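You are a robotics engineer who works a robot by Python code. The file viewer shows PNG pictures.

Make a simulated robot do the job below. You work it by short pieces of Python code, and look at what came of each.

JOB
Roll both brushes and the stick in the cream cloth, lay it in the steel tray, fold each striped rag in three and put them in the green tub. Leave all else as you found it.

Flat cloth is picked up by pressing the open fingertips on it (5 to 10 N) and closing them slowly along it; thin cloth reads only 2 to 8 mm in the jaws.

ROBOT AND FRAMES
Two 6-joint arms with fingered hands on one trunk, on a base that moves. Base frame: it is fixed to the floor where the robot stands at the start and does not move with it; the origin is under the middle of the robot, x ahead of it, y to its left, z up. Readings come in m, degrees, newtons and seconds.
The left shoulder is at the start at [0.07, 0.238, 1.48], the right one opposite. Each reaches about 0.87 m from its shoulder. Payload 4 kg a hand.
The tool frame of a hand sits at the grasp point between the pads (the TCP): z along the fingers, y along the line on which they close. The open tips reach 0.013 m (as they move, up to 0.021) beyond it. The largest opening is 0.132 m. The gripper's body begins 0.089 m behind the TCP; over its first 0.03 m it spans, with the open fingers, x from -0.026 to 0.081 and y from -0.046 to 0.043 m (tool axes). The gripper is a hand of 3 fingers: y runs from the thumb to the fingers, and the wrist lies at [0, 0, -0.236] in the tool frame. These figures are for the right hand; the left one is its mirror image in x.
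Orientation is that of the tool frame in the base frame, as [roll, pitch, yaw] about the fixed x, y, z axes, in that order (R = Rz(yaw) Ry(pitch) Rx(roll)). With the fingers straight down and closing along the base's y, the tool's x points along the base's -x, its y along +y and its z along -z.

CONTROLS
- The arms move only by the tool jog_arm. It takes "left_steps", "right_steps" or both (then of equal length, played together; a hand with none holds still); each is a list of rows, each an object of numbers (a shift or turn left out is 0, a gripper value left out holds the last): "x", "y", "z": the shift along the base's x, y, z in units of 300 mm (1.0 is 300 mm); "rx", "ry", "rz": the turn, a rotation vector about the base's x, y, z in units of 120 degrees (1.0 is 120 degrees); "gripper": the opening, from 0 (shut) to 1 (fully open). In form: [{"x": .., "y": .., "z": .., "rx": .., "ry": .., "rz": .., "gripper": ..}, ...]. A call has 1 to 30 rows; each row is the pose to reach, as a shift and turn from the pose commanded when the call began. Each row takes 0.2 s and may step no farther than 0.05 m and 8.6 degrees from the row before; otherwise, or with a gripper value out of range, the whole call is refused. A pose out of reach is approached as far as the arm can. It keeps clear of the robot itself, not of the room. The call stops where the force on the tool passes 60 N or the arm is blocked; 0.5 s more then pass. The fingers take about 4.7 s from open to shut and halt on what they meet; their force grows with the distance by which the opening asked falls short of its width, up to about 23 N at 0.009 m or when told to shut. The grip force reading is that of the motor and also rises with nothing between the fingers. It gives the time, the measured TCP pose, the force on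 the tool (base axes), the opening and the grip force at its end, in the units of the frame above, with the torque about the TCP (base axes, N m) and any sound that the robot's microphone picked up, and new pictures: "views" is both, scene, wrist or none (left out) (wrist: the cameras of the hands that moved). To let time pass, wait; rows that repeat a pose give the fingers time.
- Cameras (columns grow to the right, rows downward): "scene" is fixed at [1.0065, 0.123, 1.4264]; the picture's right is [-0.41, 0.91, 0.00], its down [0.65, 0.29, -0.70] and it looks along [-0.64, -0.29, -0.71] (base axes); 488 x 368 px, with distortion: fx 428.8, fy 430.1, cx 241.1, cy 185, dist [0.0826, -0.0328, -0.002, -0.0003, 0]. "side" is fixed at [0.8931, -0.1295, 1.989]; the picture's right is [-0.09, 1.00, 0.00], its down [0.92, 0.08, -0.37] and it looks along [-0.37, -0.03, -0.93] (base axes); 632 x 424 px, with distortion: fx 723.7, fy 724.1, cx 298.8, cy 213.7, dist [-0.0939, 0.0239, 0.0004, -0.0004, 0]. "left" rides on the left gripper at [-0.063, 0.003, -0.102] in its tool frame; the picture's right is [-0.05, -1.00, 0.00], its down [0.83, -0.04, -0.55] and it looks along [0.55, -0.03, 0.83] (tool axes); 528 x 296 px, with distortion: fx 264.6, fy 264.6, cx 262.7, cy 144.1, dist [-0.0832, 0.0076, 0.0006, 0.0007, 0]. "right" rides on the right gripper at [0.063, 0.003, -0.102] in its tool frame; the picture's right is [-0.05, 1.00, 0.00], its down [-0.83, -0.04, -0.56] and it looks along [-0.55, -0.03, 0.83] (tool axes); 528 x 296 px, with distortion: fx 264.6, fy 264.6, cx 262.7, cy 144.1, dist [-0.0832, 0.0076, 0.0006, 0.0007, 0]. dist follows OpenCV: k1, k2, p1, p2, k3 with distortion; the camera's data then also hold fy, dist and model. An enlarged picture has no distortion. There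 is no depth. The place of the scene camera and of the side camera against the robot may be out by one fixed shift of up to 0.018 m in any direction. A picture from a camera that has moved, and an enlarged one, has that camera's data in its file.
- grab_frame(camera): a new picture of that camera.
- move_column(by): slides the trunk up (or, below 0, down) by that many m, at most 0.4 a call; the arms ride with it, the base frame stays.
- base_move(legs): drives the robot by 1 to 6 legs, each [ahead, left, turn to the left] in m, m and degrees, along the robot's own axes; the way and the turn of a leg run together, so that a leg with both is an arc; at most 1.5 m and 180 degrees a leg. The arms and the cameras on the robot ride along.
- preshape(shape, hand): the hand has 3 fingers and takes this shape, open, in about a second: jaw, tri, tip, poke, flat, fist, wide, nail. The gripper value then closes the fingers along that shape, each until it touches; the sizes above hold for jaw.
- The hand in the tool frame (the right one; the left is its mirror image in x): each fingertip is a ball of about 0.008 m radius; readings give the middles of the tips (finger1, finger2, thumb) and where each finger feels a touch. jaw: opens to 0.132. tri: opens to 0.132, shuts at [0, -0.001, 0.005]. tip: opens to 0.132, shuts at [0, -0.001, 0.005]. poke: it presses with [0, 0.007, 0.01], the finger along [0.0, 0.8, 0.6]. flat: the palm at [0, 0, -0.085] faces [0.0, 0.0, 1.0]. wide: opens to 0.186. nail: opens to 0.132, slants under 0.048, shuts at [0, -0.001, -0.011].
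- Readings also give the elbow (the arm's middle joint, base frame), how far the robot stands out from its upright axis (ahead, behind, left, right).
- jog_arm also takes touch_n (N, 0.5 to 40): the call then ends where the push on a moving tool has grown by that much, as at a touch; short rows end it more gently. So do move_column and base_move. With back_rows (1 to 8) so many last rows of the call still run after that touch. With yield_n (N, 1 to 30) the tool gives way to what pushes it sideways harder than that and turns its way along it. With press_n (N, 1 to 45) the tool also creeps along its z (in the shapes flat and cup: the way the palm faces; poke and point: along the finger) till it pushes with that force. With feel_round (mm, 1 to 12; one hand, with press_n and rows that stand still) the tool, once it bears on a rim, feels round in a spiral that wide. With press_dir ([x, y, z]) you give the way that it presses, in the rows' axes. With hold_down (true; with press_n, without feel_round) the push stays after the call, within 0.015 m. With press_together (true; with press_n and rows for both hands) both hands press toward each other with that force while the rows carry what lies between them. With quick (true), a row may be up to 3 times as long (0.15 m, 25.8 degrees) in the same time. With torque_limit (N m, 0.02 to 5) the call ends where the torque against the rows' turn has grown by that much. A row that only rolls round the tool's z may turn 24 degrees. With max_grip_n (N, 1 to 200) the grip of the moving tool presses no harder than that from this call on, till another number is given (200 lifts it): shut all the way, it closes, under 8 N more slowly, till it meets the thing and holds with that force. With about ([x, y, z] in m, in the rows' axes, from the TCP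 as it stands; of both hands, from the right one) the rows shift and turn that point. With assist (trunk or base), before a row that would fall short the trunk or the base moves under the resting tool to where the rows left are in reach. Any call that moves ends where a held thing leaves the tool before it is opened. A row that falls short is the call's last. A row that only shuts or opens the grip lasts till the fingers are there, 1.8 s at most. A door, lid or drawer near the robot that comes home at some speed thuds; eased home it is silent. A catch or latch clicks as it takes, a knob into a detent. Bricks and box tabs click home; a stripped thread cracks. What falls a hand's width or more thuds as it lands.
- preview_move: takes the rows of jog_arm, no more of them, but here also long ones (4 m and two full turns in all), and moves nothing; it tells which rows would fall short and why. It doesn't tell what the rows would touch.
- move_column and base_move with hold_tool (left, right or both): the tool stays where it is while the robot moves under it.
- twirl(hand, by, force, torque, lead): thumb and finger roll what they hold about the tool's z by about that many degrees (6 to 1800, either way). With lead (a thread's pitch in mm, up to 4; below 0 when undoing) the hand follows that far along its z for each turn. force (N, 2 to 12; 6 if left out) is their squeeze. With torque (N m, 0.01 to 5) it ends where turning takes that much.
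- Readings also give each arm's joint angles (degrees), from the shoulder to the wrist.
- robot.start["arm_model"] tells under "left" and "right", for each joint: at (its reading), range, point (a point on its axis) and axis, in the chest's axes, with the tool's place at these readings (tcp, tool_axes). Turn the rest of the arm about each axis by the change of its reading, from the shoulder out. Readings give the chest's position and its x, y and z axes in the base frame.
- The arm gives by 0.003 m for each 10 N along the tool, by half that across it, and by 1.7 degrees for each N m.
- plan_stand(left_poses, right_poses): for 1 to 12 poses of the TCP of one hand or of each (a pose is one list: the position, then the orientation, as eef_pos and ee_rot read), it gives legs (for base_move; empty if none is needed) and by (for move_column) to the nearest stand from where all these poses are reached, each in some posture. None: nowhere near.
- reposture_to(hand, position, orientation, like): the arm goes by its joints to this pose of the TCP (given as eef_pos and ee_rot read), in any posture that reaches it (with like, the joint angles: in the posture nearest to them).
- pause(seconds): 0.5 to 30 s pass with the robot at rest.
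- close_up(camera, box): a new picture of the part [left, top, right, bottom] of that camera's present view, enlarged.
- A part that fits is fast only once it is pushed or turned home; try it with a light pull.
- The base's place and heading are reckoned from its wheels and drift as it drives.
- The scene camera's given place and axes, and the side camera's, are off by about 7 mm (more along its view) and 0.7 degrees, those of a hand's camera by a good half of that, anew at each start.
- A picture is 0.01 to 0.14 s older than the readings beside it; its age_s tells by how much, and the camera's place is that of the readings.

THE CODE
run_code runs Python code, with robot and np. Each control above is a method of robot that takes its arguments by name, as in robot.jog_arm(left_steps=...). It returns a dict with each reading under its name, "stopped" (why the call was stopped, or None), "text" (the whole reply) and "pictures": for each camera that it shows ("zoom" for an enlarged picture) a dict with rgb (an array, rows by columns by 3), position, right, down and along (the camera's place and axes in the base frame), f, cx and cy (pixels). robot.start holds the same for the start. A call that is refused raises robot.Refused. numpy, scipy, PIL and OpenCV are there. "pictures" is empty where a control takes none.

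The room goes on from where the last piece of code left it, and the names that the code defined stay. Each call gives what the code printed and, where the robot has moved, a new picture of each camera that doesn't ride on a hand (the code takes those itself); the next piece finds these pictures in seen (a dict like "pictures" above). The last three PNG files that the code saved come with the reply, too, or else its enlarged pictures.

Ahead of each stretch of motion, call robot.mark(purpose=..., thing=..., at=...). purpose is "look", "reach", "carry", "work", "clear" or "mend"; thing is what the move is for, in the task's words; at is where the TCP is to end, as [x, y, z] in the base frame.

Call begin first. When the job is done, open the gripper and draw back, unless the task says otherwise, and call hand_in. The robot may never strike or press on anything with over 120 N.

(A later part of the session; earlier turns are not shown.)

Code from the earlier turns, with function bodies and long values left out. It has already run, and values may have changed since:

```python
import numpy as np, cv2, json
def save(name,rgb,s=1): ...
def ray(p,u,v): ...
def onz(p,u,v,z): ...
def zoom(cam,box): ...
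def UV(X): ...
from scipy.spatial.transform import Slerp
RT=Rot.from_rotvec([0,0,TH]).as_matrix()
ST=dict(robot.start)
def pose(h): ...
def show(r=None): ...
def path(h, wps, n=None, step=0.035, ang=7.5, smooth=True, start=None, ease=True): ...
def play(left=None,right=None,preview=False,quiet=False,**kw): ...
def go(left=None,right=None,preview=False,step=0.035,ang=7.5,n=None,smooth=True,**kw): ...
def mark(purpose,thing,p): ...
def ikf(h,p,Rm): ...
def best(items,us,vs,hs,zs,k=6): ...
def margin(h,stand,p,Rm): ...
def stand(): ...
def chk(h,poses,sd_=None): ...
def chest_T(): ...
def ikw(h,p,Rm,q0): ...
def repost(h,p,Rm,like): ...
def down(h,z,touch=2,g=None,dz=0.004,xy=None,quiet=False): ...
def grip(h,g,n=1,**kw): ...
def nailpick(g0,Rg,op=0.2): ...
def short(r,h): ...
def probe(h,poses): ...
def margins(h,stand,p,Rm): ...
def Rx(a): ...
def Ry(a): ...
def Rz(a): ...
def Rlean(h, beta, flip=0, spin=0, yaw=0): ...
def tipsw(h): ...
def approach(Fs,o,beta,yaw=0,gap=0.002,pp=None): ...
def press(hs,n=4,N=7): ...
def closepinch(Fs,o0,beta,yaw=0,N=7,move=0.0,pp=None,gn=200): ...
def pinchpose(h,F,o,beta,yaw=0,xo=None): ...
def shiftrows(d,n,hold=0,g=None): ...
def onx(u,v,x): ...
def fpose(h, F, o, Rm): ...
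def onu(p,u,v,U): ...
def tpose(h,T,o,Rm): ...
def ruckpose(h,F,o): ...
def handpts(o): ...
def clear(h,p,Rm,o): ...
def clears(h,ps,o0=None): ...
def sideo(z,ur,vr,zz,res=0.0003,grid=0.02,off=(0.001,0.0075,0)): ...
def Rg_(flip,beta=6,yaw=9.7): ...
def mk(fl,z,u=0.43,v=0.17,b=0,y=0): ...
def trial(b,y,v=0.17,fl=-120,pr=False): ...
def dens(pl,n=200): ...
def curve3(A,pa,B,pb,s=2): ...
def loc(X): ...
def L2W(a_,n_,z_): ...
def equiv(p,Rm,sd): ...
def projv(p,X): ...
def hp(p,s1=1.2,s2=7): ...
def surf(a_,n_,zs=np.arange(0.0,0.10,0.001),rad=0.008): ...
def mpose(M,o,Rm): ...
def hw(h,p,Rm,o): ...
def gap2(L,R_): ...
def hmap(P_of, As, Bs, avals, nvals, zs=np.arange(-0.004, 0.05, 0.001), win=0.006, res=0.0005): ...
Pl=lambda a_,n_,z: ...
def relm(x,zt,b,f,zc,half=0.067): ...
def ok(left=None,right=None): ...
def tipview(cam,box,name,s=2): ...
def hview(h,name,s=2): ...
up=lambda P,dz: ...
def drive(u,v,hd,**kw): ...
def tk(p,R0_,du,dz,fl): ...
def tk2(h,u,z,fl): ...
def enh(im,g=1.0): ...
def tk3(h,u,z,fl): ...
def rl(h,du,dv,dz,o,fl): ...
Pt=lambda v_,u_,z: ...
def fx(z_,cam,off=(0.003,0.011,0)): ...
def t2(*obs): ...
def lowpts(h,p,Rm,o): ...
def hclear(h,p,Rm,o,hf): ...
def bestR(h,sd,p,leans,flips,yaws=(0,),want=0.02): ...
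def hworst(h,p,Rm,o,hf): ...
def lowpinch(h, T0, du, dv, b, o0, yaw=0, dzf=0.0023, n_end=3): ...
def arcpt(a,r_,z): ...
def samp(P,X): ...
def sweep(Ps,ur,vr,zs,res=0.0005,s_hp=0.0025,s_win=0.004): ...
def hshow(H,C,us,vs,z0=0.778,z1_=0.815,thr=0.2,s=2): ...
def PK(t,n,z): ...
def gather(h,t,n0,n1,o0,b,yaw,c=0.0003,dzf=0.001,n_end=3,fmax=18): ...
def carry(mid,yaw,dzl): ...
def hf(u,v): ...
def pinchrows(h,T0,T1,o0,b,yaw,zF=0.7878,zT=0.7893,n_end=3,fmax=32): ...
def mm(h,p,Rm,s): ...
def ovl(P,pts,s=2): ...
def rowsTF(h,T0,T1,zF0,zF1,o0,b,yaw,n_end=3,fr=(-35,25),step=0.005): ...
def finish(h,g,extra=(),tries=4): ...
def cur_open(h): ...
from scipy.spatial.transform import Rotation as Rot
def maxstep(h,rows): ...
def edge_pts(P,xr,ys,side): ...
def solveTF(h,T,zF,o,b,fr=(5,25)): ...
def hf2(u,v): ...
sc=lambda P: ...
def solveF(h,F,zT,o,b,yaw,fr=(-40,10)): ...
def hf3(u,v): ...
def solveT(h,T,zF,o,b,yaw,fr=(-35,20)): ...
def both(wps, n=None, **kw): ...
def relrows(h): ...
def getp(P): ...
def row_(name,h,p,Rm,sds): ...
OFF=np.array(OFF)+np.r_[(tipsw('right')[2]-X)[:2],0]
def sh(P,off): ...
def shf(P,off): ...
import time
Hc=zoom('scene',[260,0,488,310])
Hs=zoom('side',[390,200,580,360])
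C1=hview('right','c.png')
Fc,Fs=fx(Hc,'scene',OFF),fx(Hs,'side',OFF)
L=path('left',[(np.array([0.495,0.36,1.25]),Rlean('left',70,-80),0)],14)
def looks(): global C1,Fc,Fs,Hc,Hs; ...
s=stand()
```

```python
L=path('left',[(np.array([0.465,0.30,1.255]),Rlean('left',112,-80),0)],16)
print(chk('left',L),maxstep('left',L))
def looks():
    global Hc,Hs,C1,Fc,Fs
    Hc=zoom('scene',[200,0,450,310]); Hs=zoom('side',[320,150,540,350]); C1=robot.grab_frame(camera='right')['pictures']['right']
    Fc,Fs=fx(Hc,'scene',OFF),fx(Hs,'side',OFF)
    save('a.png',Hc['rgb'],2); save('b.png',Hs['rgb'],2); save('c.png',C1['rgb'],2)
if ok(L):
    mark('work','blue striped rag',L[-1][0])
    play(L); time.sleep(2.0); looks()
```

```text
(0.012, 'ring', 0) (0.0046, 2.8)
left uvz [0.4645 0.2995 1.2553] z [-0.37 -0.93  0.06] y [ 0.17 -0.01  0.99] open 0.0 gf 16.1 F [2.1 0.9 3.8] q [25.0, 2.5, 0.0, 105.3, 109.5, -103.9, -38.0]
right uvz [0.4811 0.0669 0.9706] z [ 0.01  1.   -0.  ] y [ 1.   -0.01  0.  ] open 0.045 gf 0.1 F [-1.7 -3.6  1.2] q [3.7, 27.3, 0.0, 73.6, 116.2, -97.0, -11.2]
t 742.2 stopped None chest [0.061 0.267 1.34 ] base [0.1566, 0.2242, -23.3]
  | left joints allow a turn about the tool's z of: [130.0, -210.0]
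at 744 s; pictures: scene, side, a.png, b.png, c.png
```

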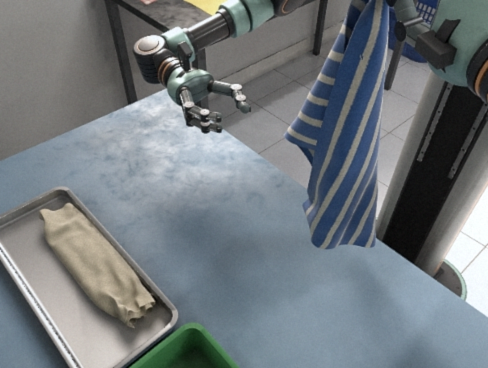

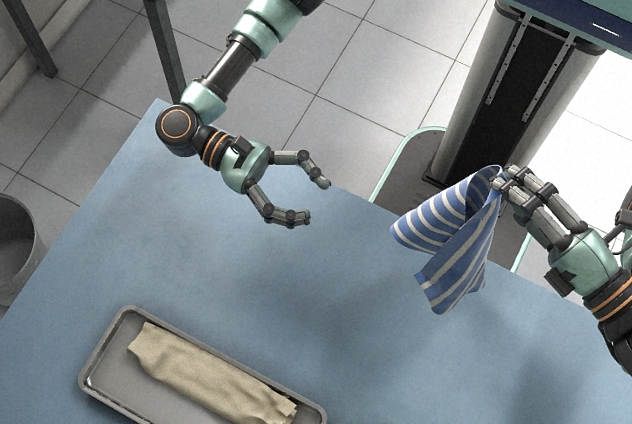

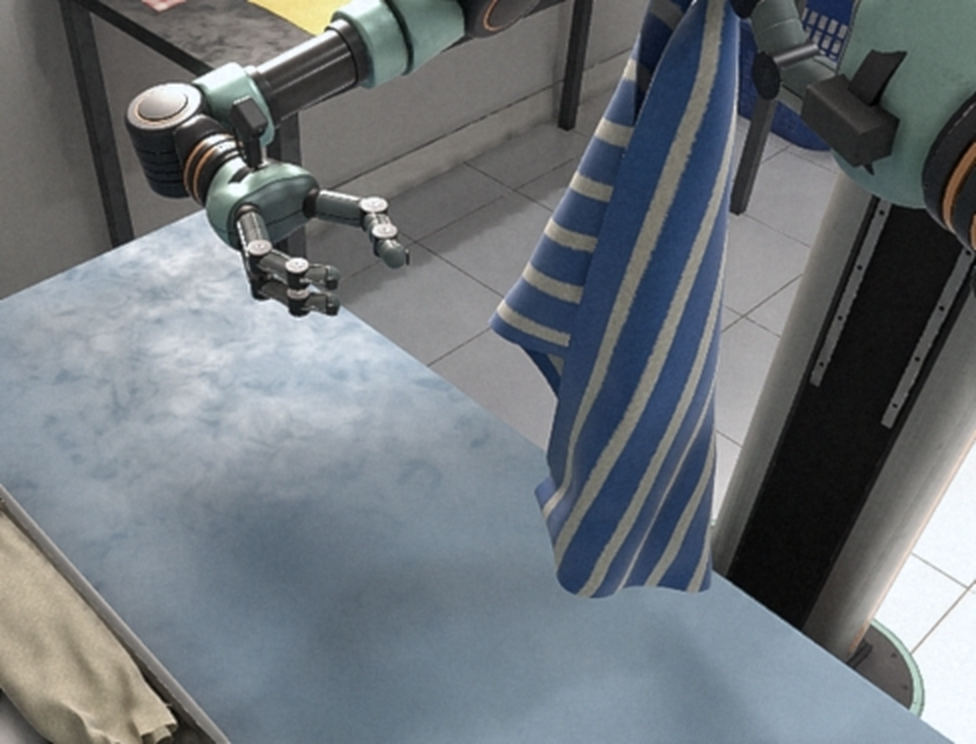

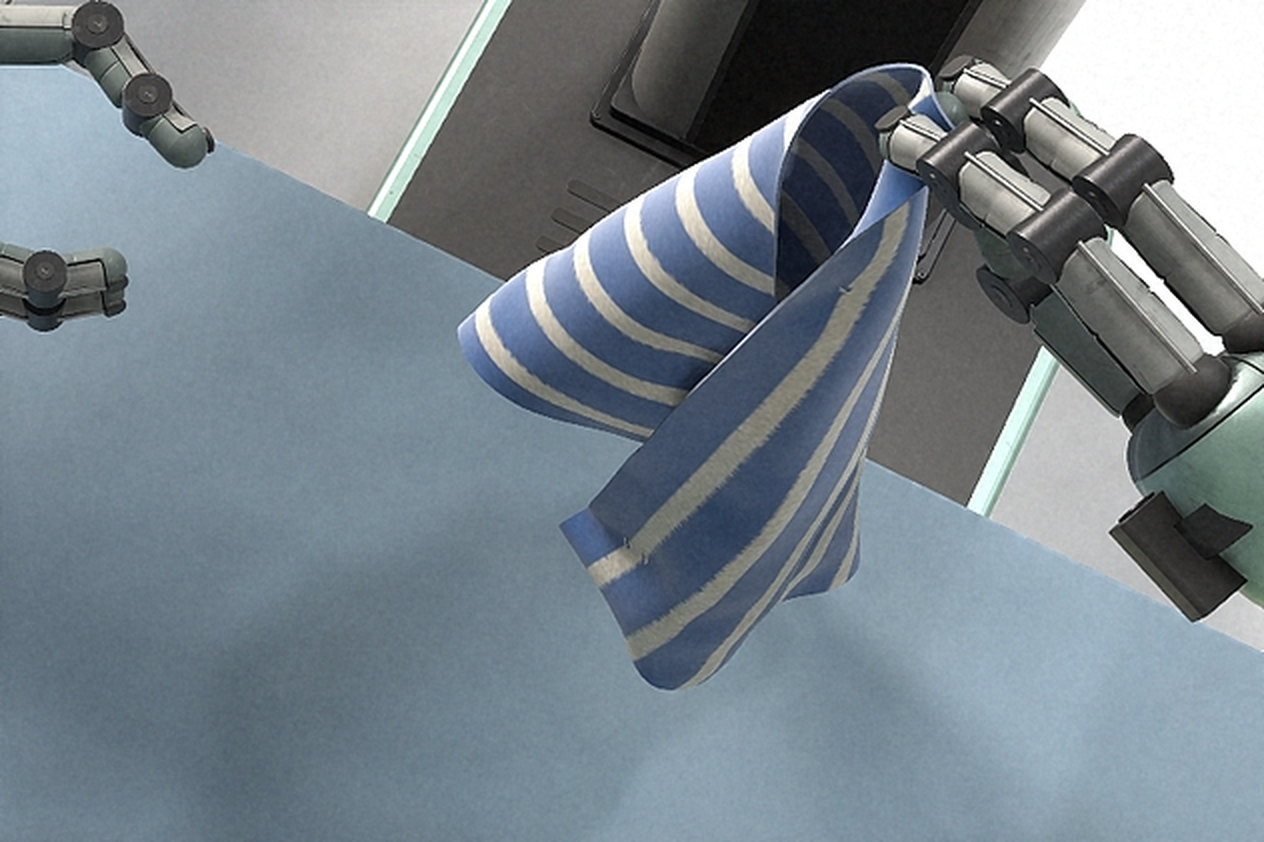

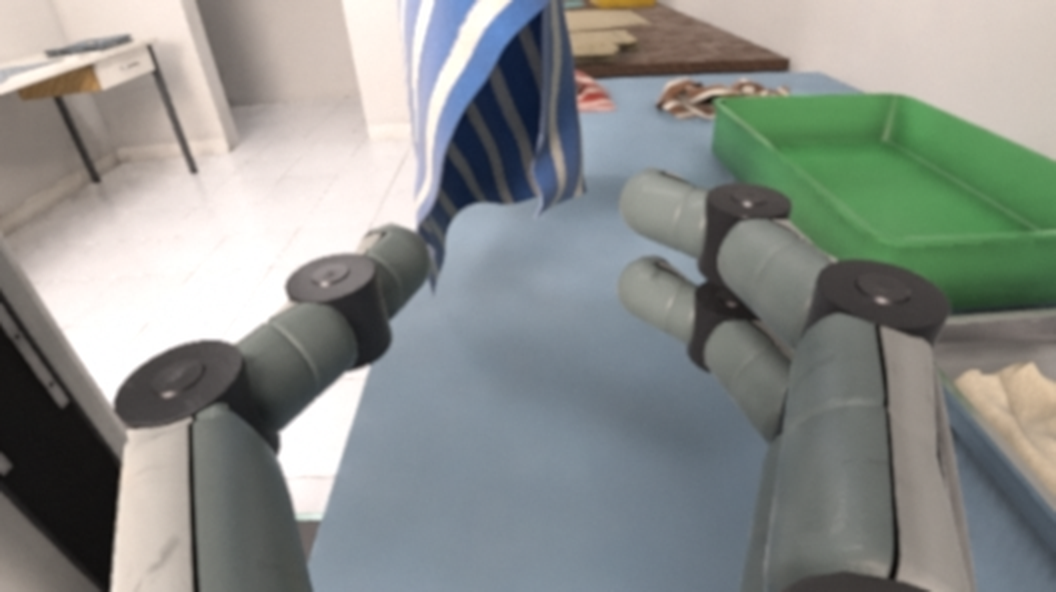

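```python
print('C2',t2((Fc,535,493),(Fs,559,524)),t2((Fc,535,493),(Fs,559,524),(C1,538,217)))
print('stripe',t2((Fc,545,516),(Fs,594,577)),'s2',t2((Fc,556,568),(Fs,630,650)),'lobe',t2((Fc,490,325),(Fs,457,331)))
print('C3',curve3(C1,[(434,294)],Fc,[(650,590),(700,590),(712,585),(715,540)]))
fr=[]
for k in range(10):
    a=robot.grab_frame(camera='side')['pictures']['side']; fr.append(a['rgb'][200:330,380:510]); time.sleep(0.2)
save('a.png',np.vstack([np.hstack(fr[:5]),np.hstack(fr[5:])]),2)
```

```text
C2 (array([0.4883, 0.2569, 0.8956]), array([0.0003, 0.0003])) (array([0.4857, 0.2558, 0.8909]), array([0.0013, 0.0015, 0.0007]))
stripe (array([0.5022, 0.2772, 0.9005]), array([0., 0.])) s2 (array([0.5148, 0.3013, 0.8801]), array([0.0003, 0.0003])) lobe (array([0.4769, 0.1956, 0.9958]), array([0.0008, 0.0008]))
C3 [[0.39422803 0.3367261  0.7826     0.0001    ]]
at 745 s; pictures: a.png
```

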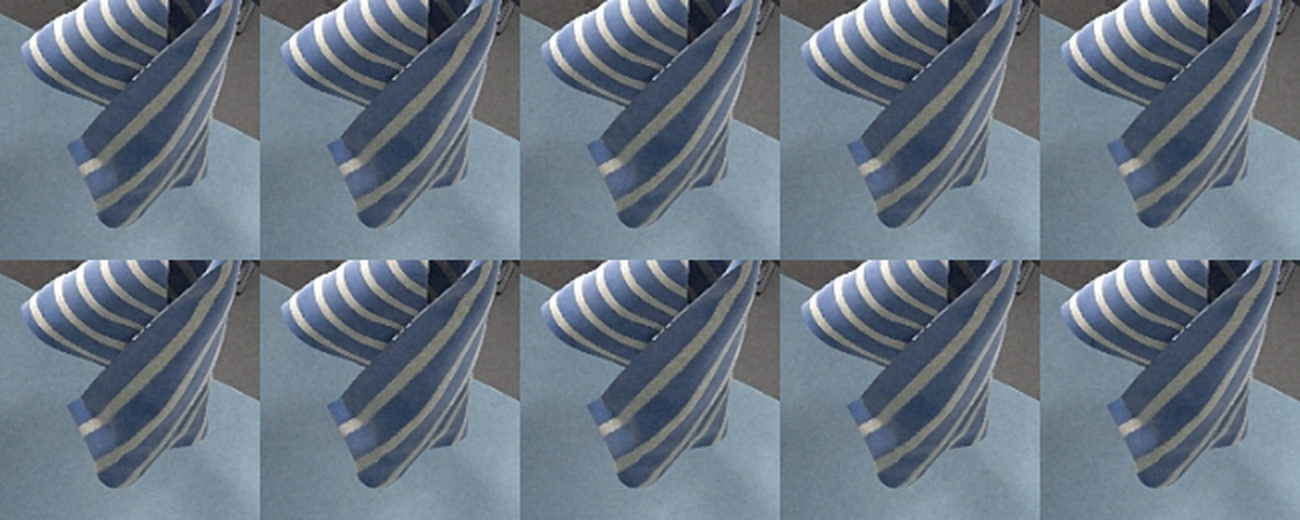

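```python
RgR=Rlean('right',99,0); pgR=np.array([0.499,0.272,0.916])
R=path('right',[(pgR+[0,-0.13,-0.005],RgR,0.036/.132),(pgR+[0,-0.045,-0.004],RgR,0.036/.132)],9)
print(chk('right',R+[(pgR,RgR,0)]),clear('right',pgR,RgR,0.036))
if ok(right=R):
    mark('reach','blue striped rag, second corner',pgR)
    play(right=R); looks()
```

```text
(0.025, 'far', 4) 0.039081466250505514
left uvz [0.465  0.3003 1.2554] z [-0.37 -0.93  0.06] y [ 0.17 -0.    0.98] open 0.0 gf 15.7 F [2.1 0.8 4. ] q [24.9, 2.5, 0.0, 105.2, 109.6, -103.7, -38.2]
right uvz [0.4991 0.2282 0.9118] z [0.   0.99 0.16] y [ 1. -0.  0.] open 0.0363 gf 0.0 F [-1.7 -3.9  1.5] q [11.4, 4.0, 0.0, 54.3, 101.6, -95.7, -23.9]
t 746.9 stopped None chest [0.061 0.268 1.34 ] base [0.1566, 0.2242, -23.3]
  | right joints allow a turn about the tool's z of: [190.0, -140.0]
at 747 s; pictures: scene, side, a.png, b.png, c.png
```

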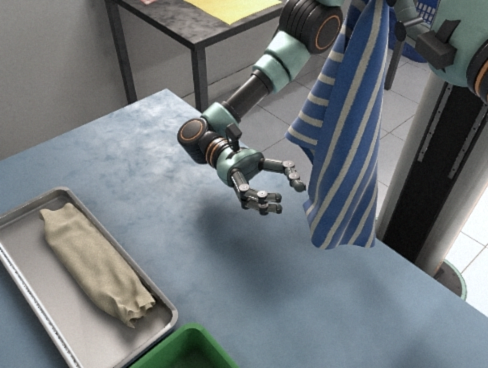

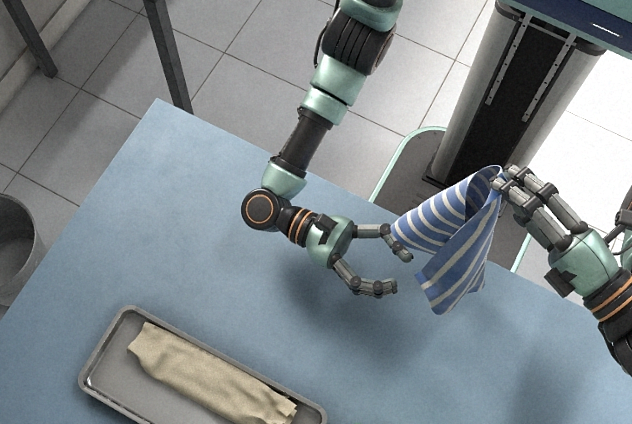

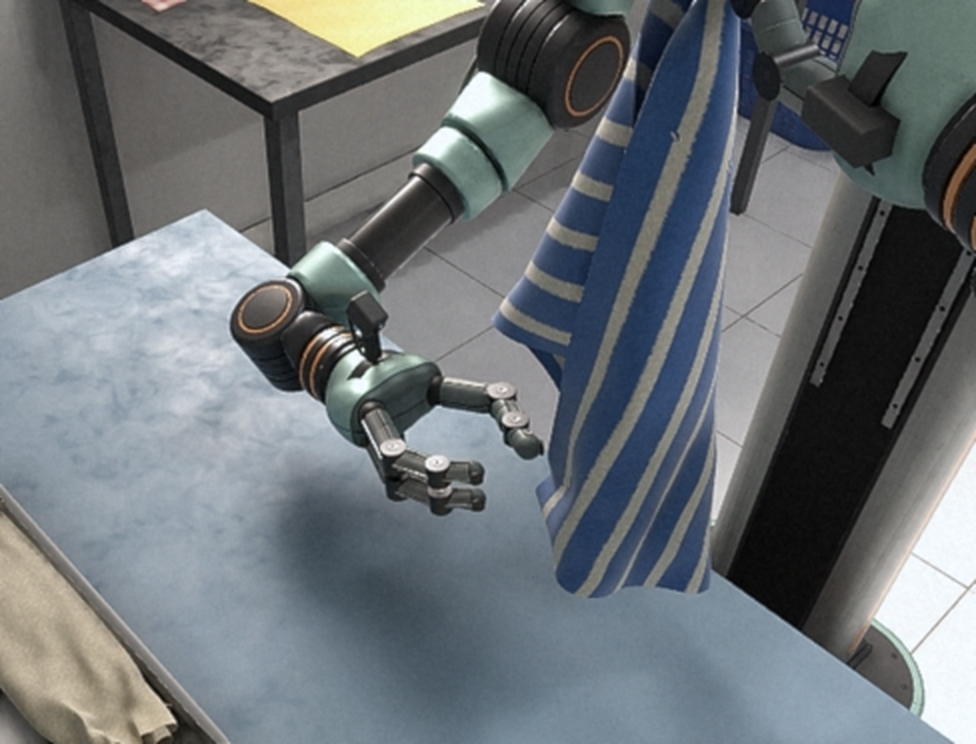

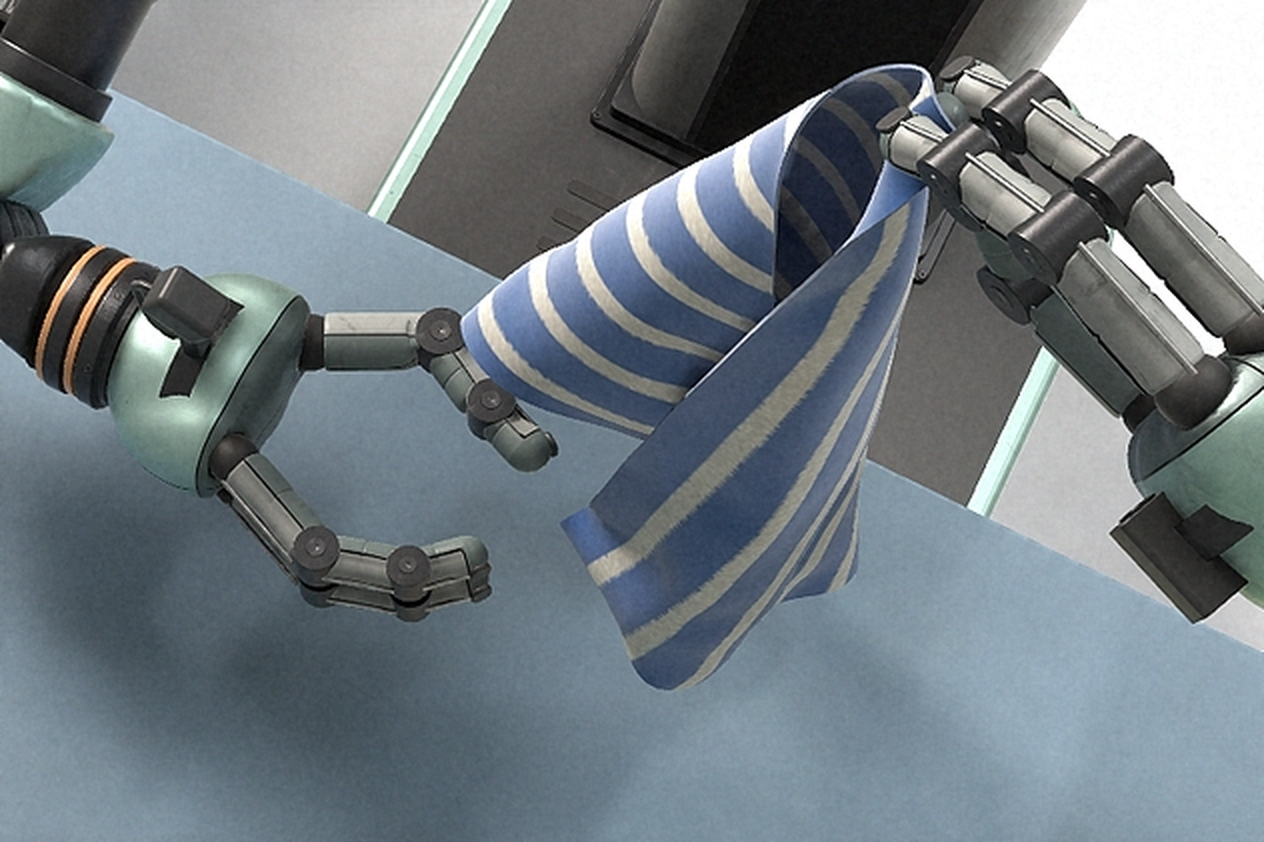

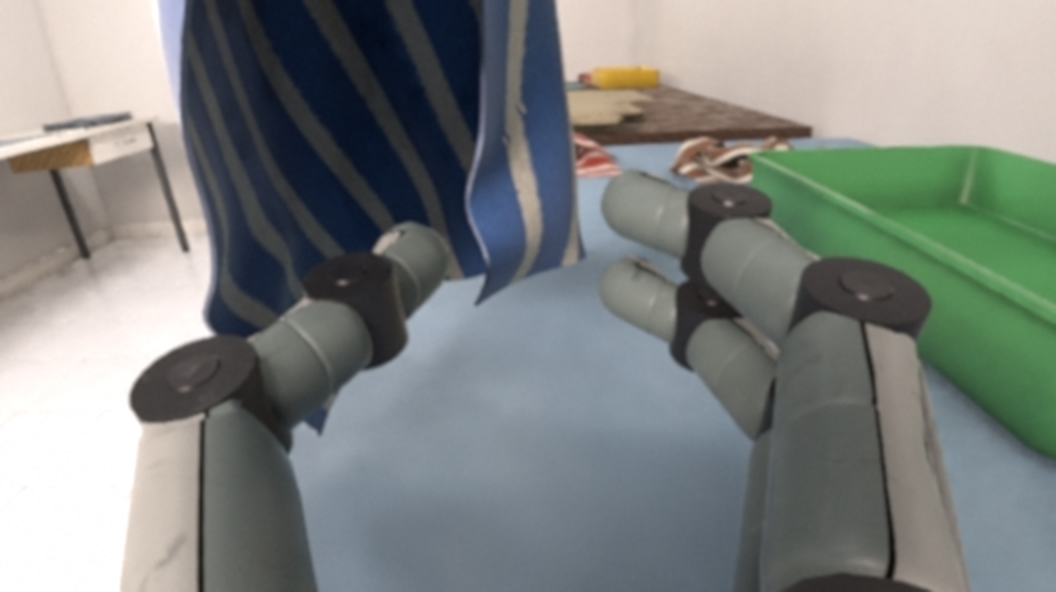

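```python
pgR=np.array([0.495,0.276,0.918])
R=path('right',[(pgR+[-0.001,-0.02,-0.002],RgR,0.034/.132),(pgR,RgR,0.030/.132)],5)
rows=[(pgR+[0.002*min(1,(i+1)/5),0,0],RgR,max(0,0.030-0.0056*(i+1))/.132) for i in range(8)]
if ok(right=R+rows):
    play(right=R,quiet=True); Cz=zoom('right',[170,20,370,200]); 
    r=finish('right',rows); print(ST['right_fingertips']); looks()
    save('c.png',np.vstack([Cz['rgb'],zoom('right',[170,20,370,200])['rgb']]),2)
```

```text
left uvz [0.4651 0.3003 1.2554] z [-0.37 -0.93  0.06] y [ 0.17 -0.    0.98] open 0.0 gf 16.5 F [1.9 0.8 3.9] q [24.9, 2.5, 0.0, 105.2, 109.6, -103.7, -38.2]
right uvz [0.4972 0.2763 0.9182] z [0.   0.99 0.16] y [ 1.   -0.   -0.01] open 0.0025 gf 15.9 F [-1.8 -3.7  1.3] q [10.1, -1.2, 0.0, 57.4, 97.6, -92.5, -22.1]
t 752.0 stopped None chest [0.061 0.268 1.34 ] base [0.1566, 0.2242, -23.3]
  | right joints allow a turn about the tool's z of: [190.0, -150.0]
[[0.0122, 0.0053, 0.0033], [-0.0117, 0.0063, 0.004], [0.0001, -0.0054, 0.0012]]
at 753 s; pictures: scene, side, a.png, b.png, c.png
```

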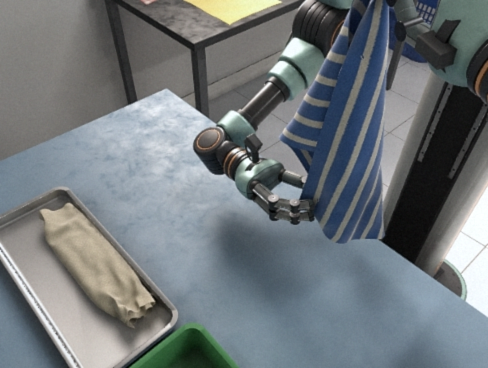

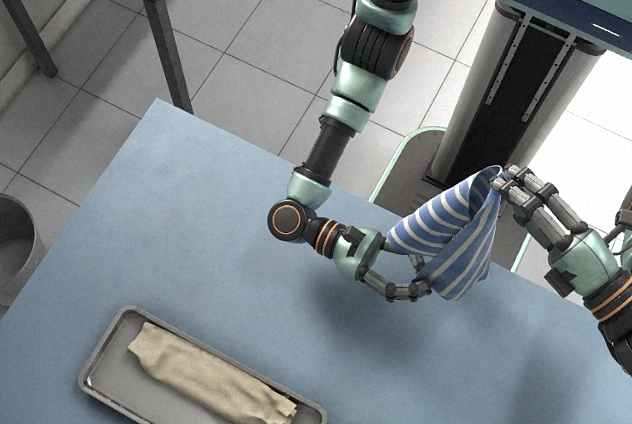

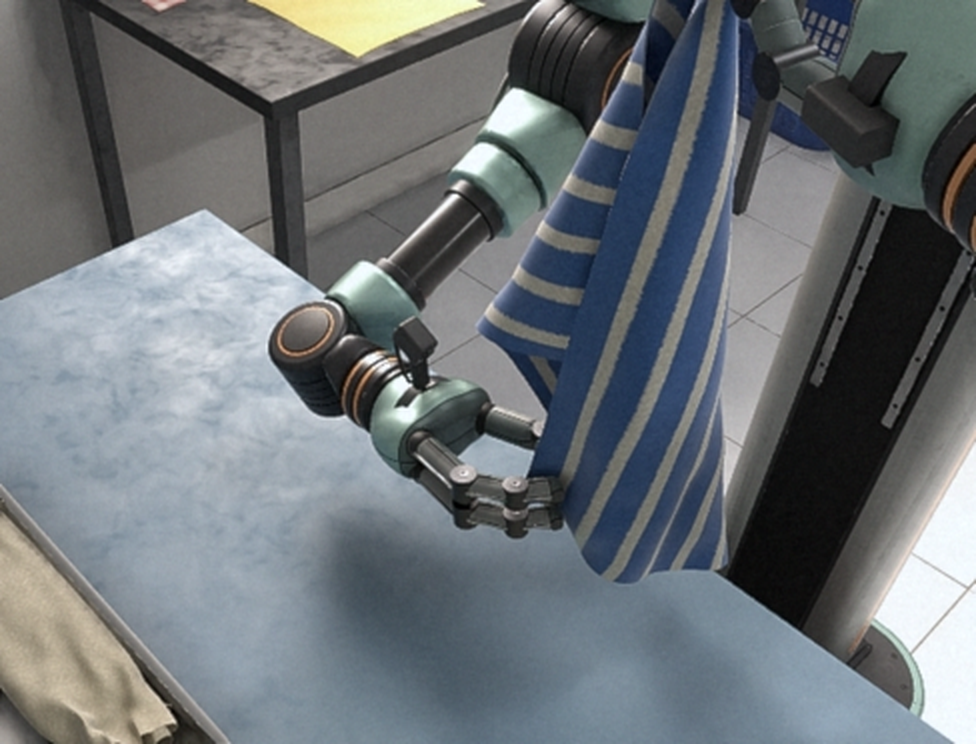

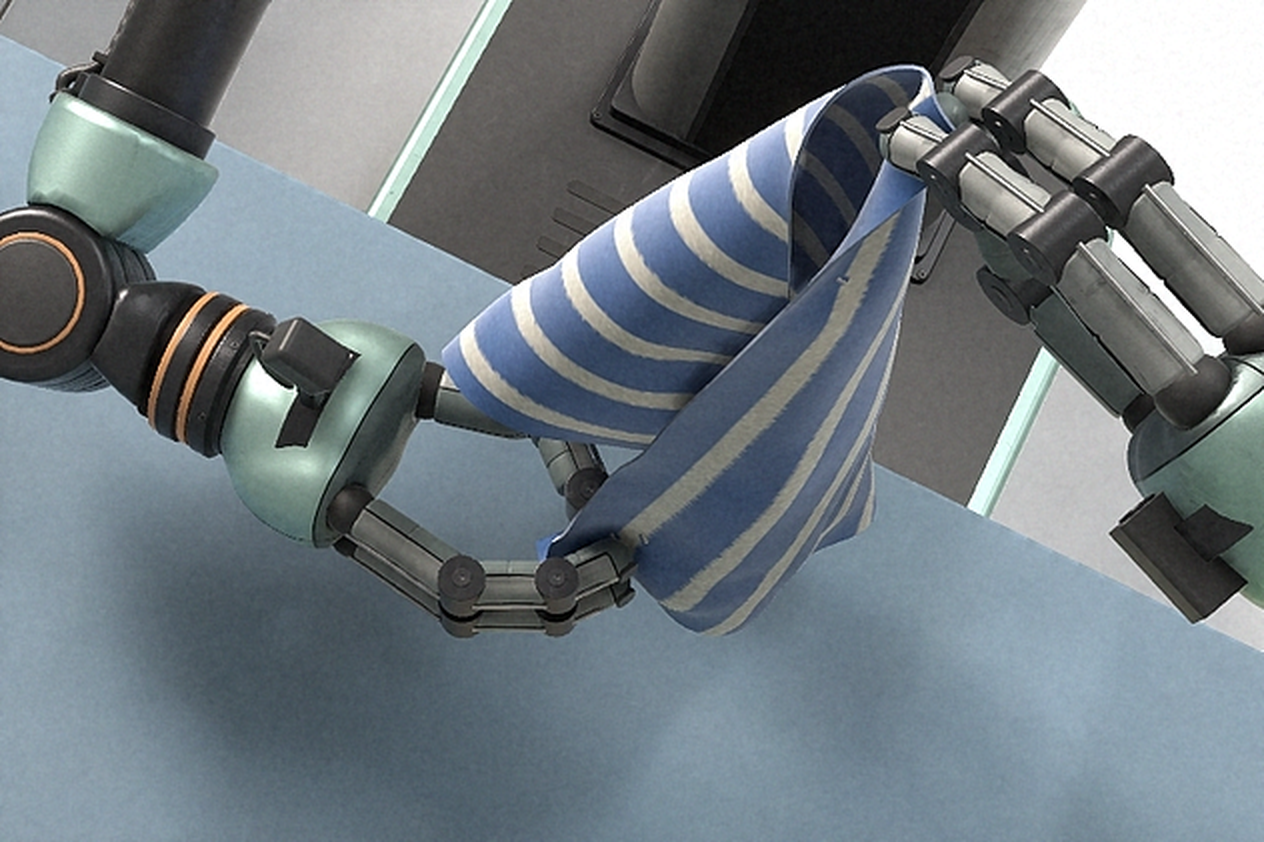

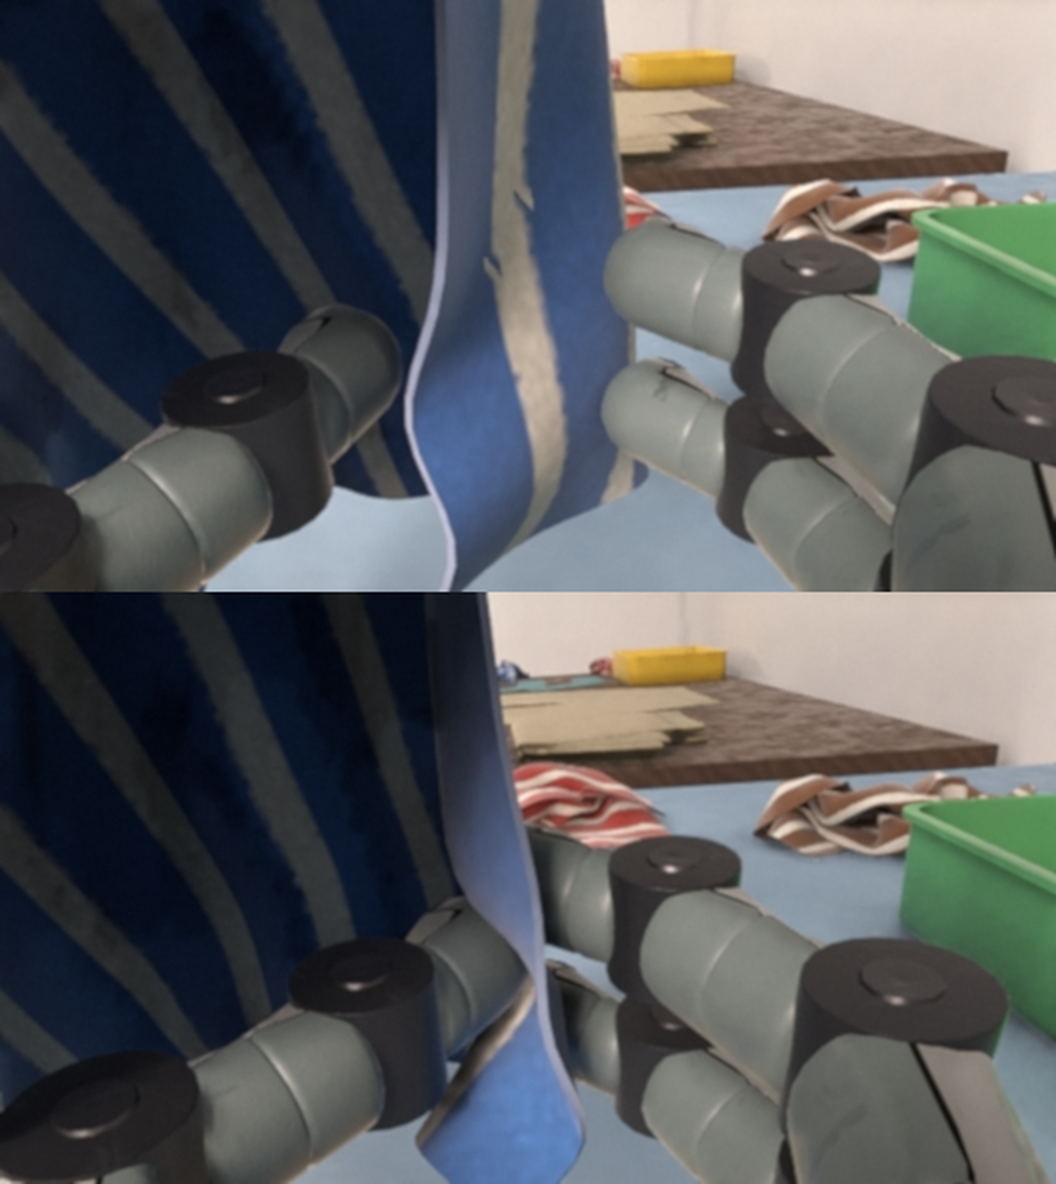

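```python
Zx=zoom('right',[255,20,345,80]); save('a.png',Zx['rgb'],2)
for x,y in [(130,240),(400,240)]:
    print(UV(onz(Zx,x/2,y/2,0.8)))
```

```text
[0.43430817 2.93483329 0.8       ]
[0.69566299 2.68240105 0.8       ]
at 753 s; pictures: a.png
```

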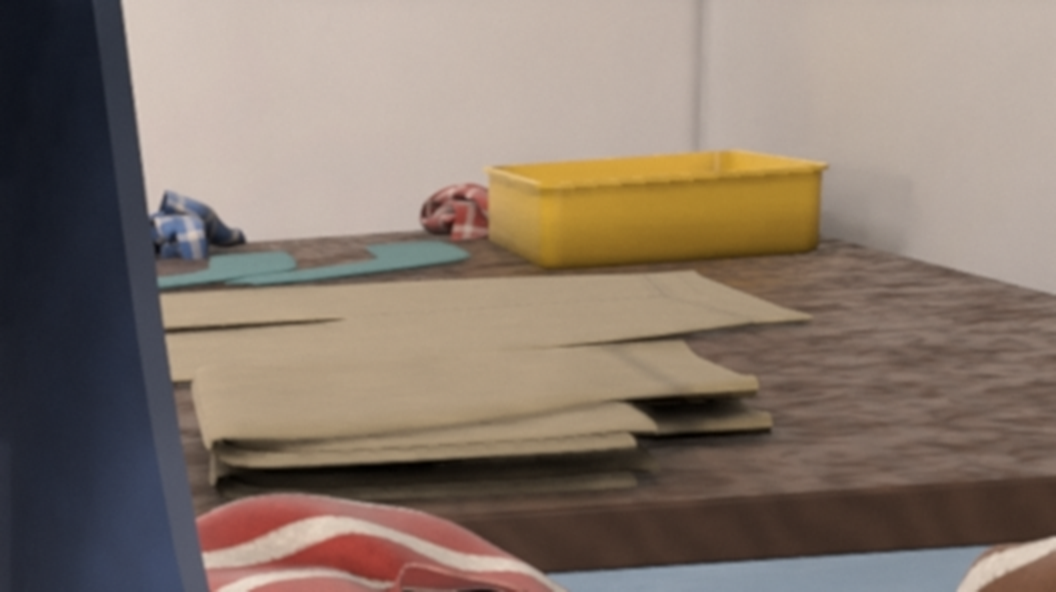

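```python
s=stand()
def tab(h,p,bs,fs,s,yaw=0):
    print(h,np.round(p,3))
    for b in bs: print('   ',b,' '.join(mm(h,p,Rz(yaw)@Rlean(h,b,f),s) for f in fs))
fs=(-20,-40,-60,-80,-100)
for p in ([0.35,0.30,1.06],[0.35,0.40,0.93],[0.35,0.52,0.81]): tab('left',p,(45,60,75,90,105),fs,s)
fs=(0,-20,-40,-60,-80)
for p in ([0.68,0.28,1.06],[0.68,0.35,0.95],[0.68,0.42,0.87]): tab('right',p,(45,60,75,90),fs,s)
```

```text
left [0.35 0.3  1.06]
    45  -38r  -53r  -33r -139a  -67a
    60   -3e   -5r   -1e   12r   23r
    75   17r   15r   17r   21r   27r
    90   37r   37r   37r   37r   37r
    105   71r   69w   57w   50w   48w
left [0.35 0.4  0.93]
    45   14r   14r   26r   50r   90s
    60   28r   28r   38r   59r   90r
    75   59r   59r   66r   78r   96r
    90  102w  102w  102w  102w  102w
    105   41w   30w   26w   29w   39w
left [0.35 0.52 0.81]
    45   56r   65r   99r   95f   40f
    60  107r  115r   98f   66f   29f
    75   63f   60f   50f   35f   17f
    90    4f    4f    4f    4f    4f
    105  -50f  -47f  -39f  -26f   -8f
right [0.68 0.28 1.06]
    45   53w   14a  -22a  -42a  -39a
    60   54f   58a   40a   24a   20a
    75   36f   54f   67f   72a   69a
    90   12f   12f   12f   12f   12f
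right [0.68 0.35 0.95]
    45   15a  -36a  -75a  -84a  -73a
    60    5f   11a  -11a  -23a  -21a
    75  -18f   -2f    7f    9f    3f
    90  -50f  -50f  -50f  -50f  -50f
right [0.68 0.42 0.87]
    45  -37f  -44a  -83a  -95a  -72a
    60  -49f  -21f   -5f   -6f  -22f
    75  -75f  -61f  -53f  -53f  -61f
    90 -110f -110f -110f -110f -110f
at 753 s; pictures: none, as the robot has not moved
```

```python
def arcpair(A0,B0,A1,B1,n,D=None,mid=None):
    # straight moves of the middle, with the joining vector slerped
    A0,B0,A1,B1=map(np.array,(A0,B0,A1,B1)); d0,d1=B0-A0,B1-A1; l0,l1=np.linalg.norm(d0),np.linalg.norm(d1)
    ax=np.cross(d0,d1); ang=np.arctan2(np.linalg.norm(ax),d0@d1); ax/=np.linalg.norm(ax); out=[]
    for i in range(1,n+1):
        t=i/n; t=t*t*(3-2*t)*0.6+0.4*t
        d=Rot.from_rotvec(ax*ang*t).apply(d0/l0)*(l0+(l1-l0)*t-0.012*np.sin(np.pi*t))
        c=(A0+B0)/2*(1-t)+(A1+B1)/2*t+(np.array(mid)*np.sin(np.pi*t) if mid is not None else 0)
        out.append((c-d/2,c+d/2,t))
    return out
pl,Rl=pose('left'); pr,Rr=pose('right')
def slerp(Ra,Rb,t): return Slerp([0,1],Rot.from_matrix([Ra,Rb]))(min(max(t,0),1)).as_matrix()
seq=arcpair(pl,pr,[0.36,0.30,1.09],[0.69,0.275,1.09],24,mid=[0.0,0,0.06])
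L=[(a,slerp(Rl,Rlean('left',85,-80),t),0) for a,b,t in seq]; R=[(b,slerp(Rr,Rlean('right',78,-70),t),0) for a,b,t in seq]
for k in range(0,24,4): print(L[k][0].round(3),R[k][0].round(3))
print(chk('left',L),chk('right',R),maxstep('left',L),maxstep('right',R),min(gap2(a,b) for a,b in zip(L,R)))
if ok(L,R):
    mark('work','blue striped rag',R[-1][0])
    play(L,R); time.sleep(1.5)
    save('a.png',zoom('scene',[100,0,488,330])['rgb'],2); save('b.png',zoom('side',[300,150,632,424])['rgb'],2)
    save('c.png',np.vstack([robot.grab_frame(camera=h)['pictures'][h]['rgb'] for h in('left','right')]),2)
```

```text
[0.461 0.301 1.258] [0.503 0.276 0.923]
[0.436 0.302 1.272] [0.539 0.274 0.957]
[0.405 0.304 1.275] [0.587 0.273 1.006]
[0.378 0.304 1.246] [0.633 0.272 1.049]
[0.363 0.303 1.186] [0.666 0.273 1.074]
[0.359 0.301 1.122] [0.684 0.274 1.086]
(0.012, 'ring', 15) (0.043, 'far', 0) (0.0171, 1.47) (0.0175, 3.95) 0.22603791759740607
left uvz [0.3589 0.3    1.0898] z [ 0.08 -1.   -0.02] y [ 0.18 -0.    0.98] open 0.0 gf 16.0 F [2.9 0.7 4.4] q [-23.9, 11.6, 0.0, 129.7, 96.8, -78.5, -64.4]
right uvz [0.6897 0.2753 1.0896] z [ 0.2   0.98 -0.07] y [0.34 0.   0.94] open 0.0003 gf 16.4 F [-2.  -2.8  1.1] q [32.3, -1.4, 0.0, 67.2, 82.6, -78.7, -60.3]
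t 758.1 stopped None chest [0.06  0.268 1.34 ] base [0.1566, 0.2242, -23.3]
  | left joints allow a turn about the tool's z of: [100.0, -230.0]
  | right joints allow a turn about the tool's z of: [230.0, -110.0]
at 760 s; pictures: scene, side, a.png, b.png, c.png
```

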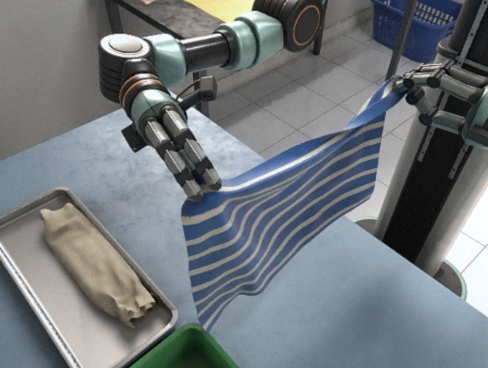

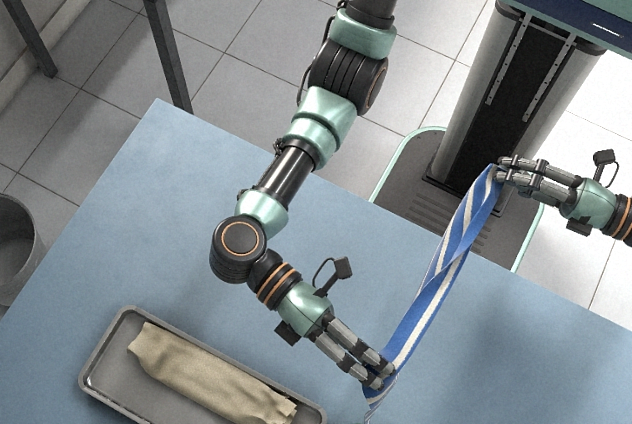

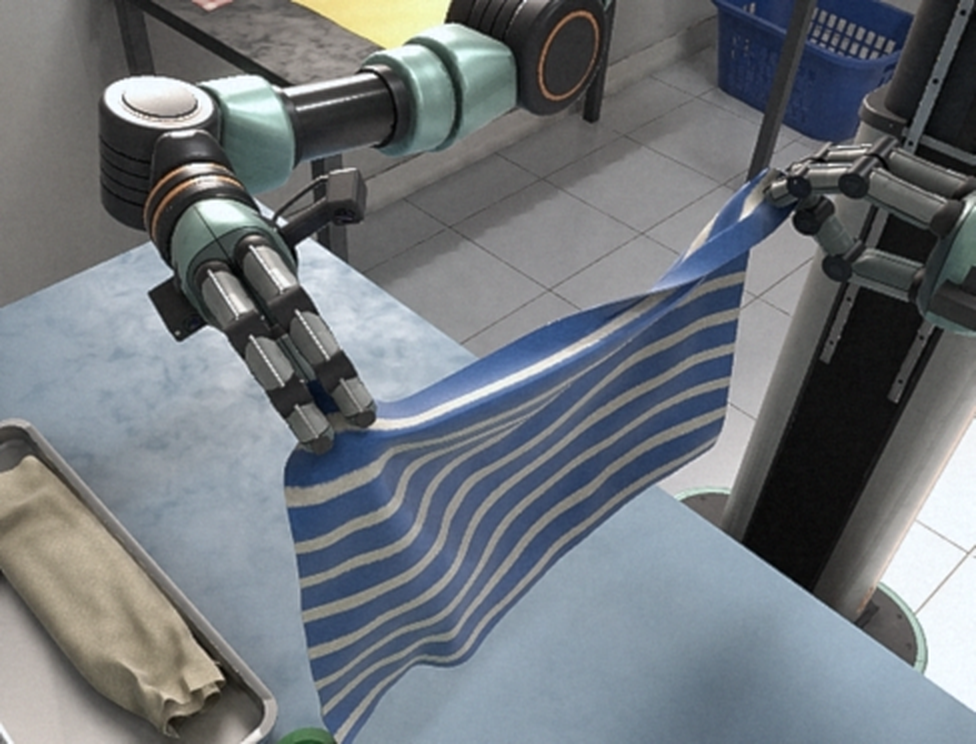

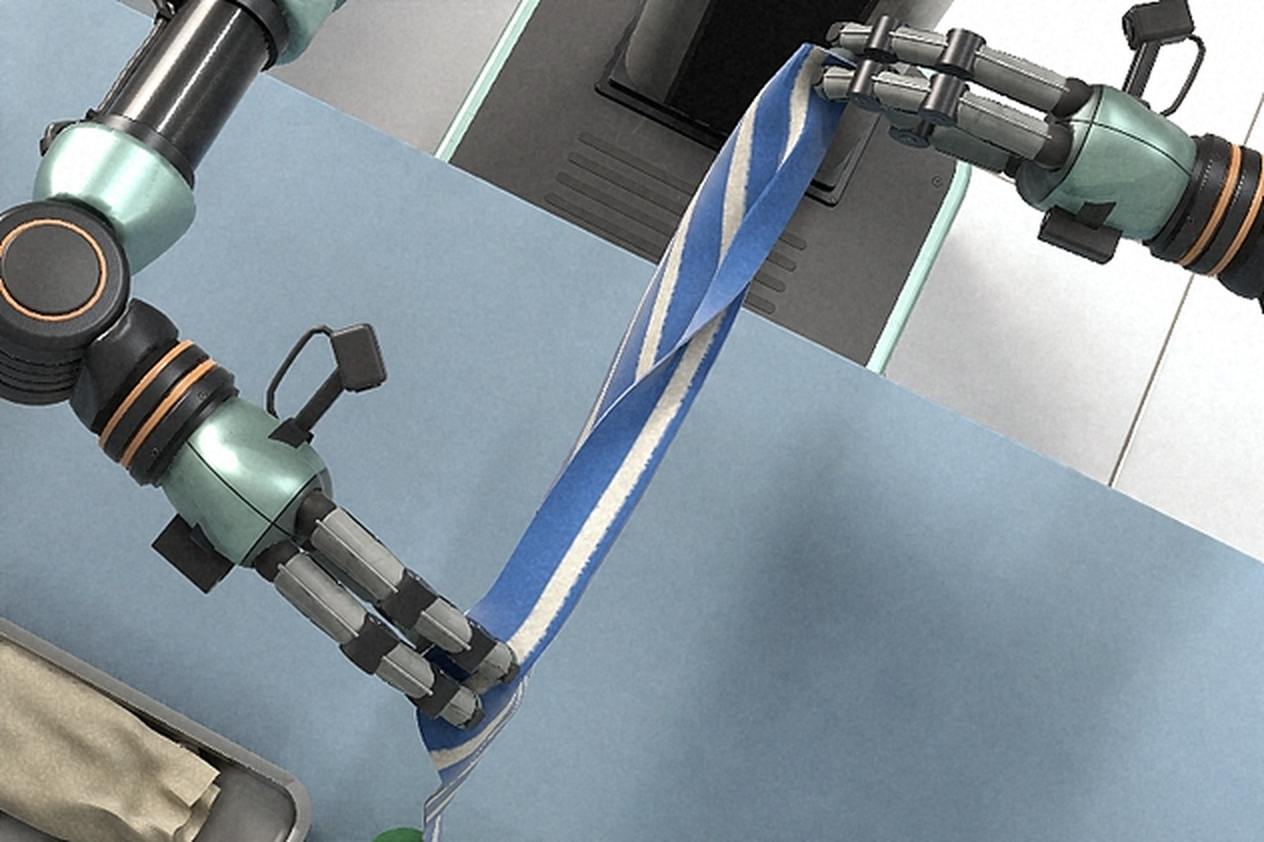

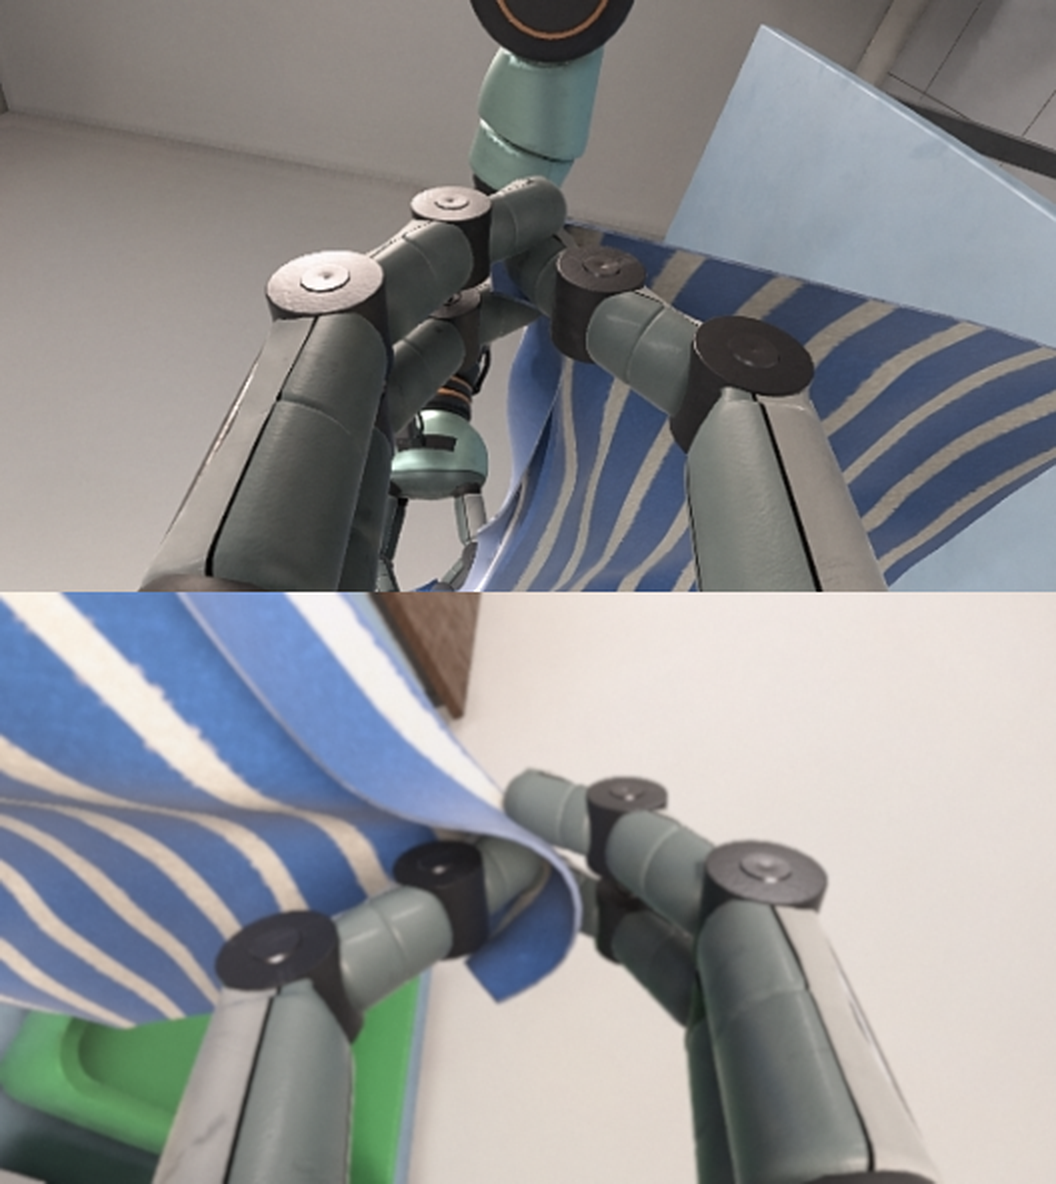

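```python
Zc=zoom('scene',[170,130,400,350]); Fc=fx(Zc,'scene',OFF); save('a.png',Zc['rgb'],2)
def onv(P,x,y,v,s=2):
    o,w=ray(P,x/s,y/s); o=UV(o); w=RT.T@w; return (o+w*(v-o[1])/w[1]).round(3)
def onu(P,x,y,u,s=2):
    o,w=ray(P,x/s,y/s); o=UV(o); w=RT.T@w; return (o+w*(u-o[0])/w[0]).round(3)
Sc=fx(robot.grab_frame(camera='scene')['pictures']['scene'],'scene',OFF)
for v in (0.26,0.28,0.30): print(v,onv(Sc,372,198,v,1),onv(Sc,207,332,v,1))
```

```text
0.26 [0.254 0.26  0.747] [0.7   0.26  0.753]
0.28 [0.299 0.28  0.795] [0.713 0.28  0.802]
0.3 [0.344 0.3   0.844] [0.725 0.3   0.85 ]
at 760 s; pictures: a.png
```

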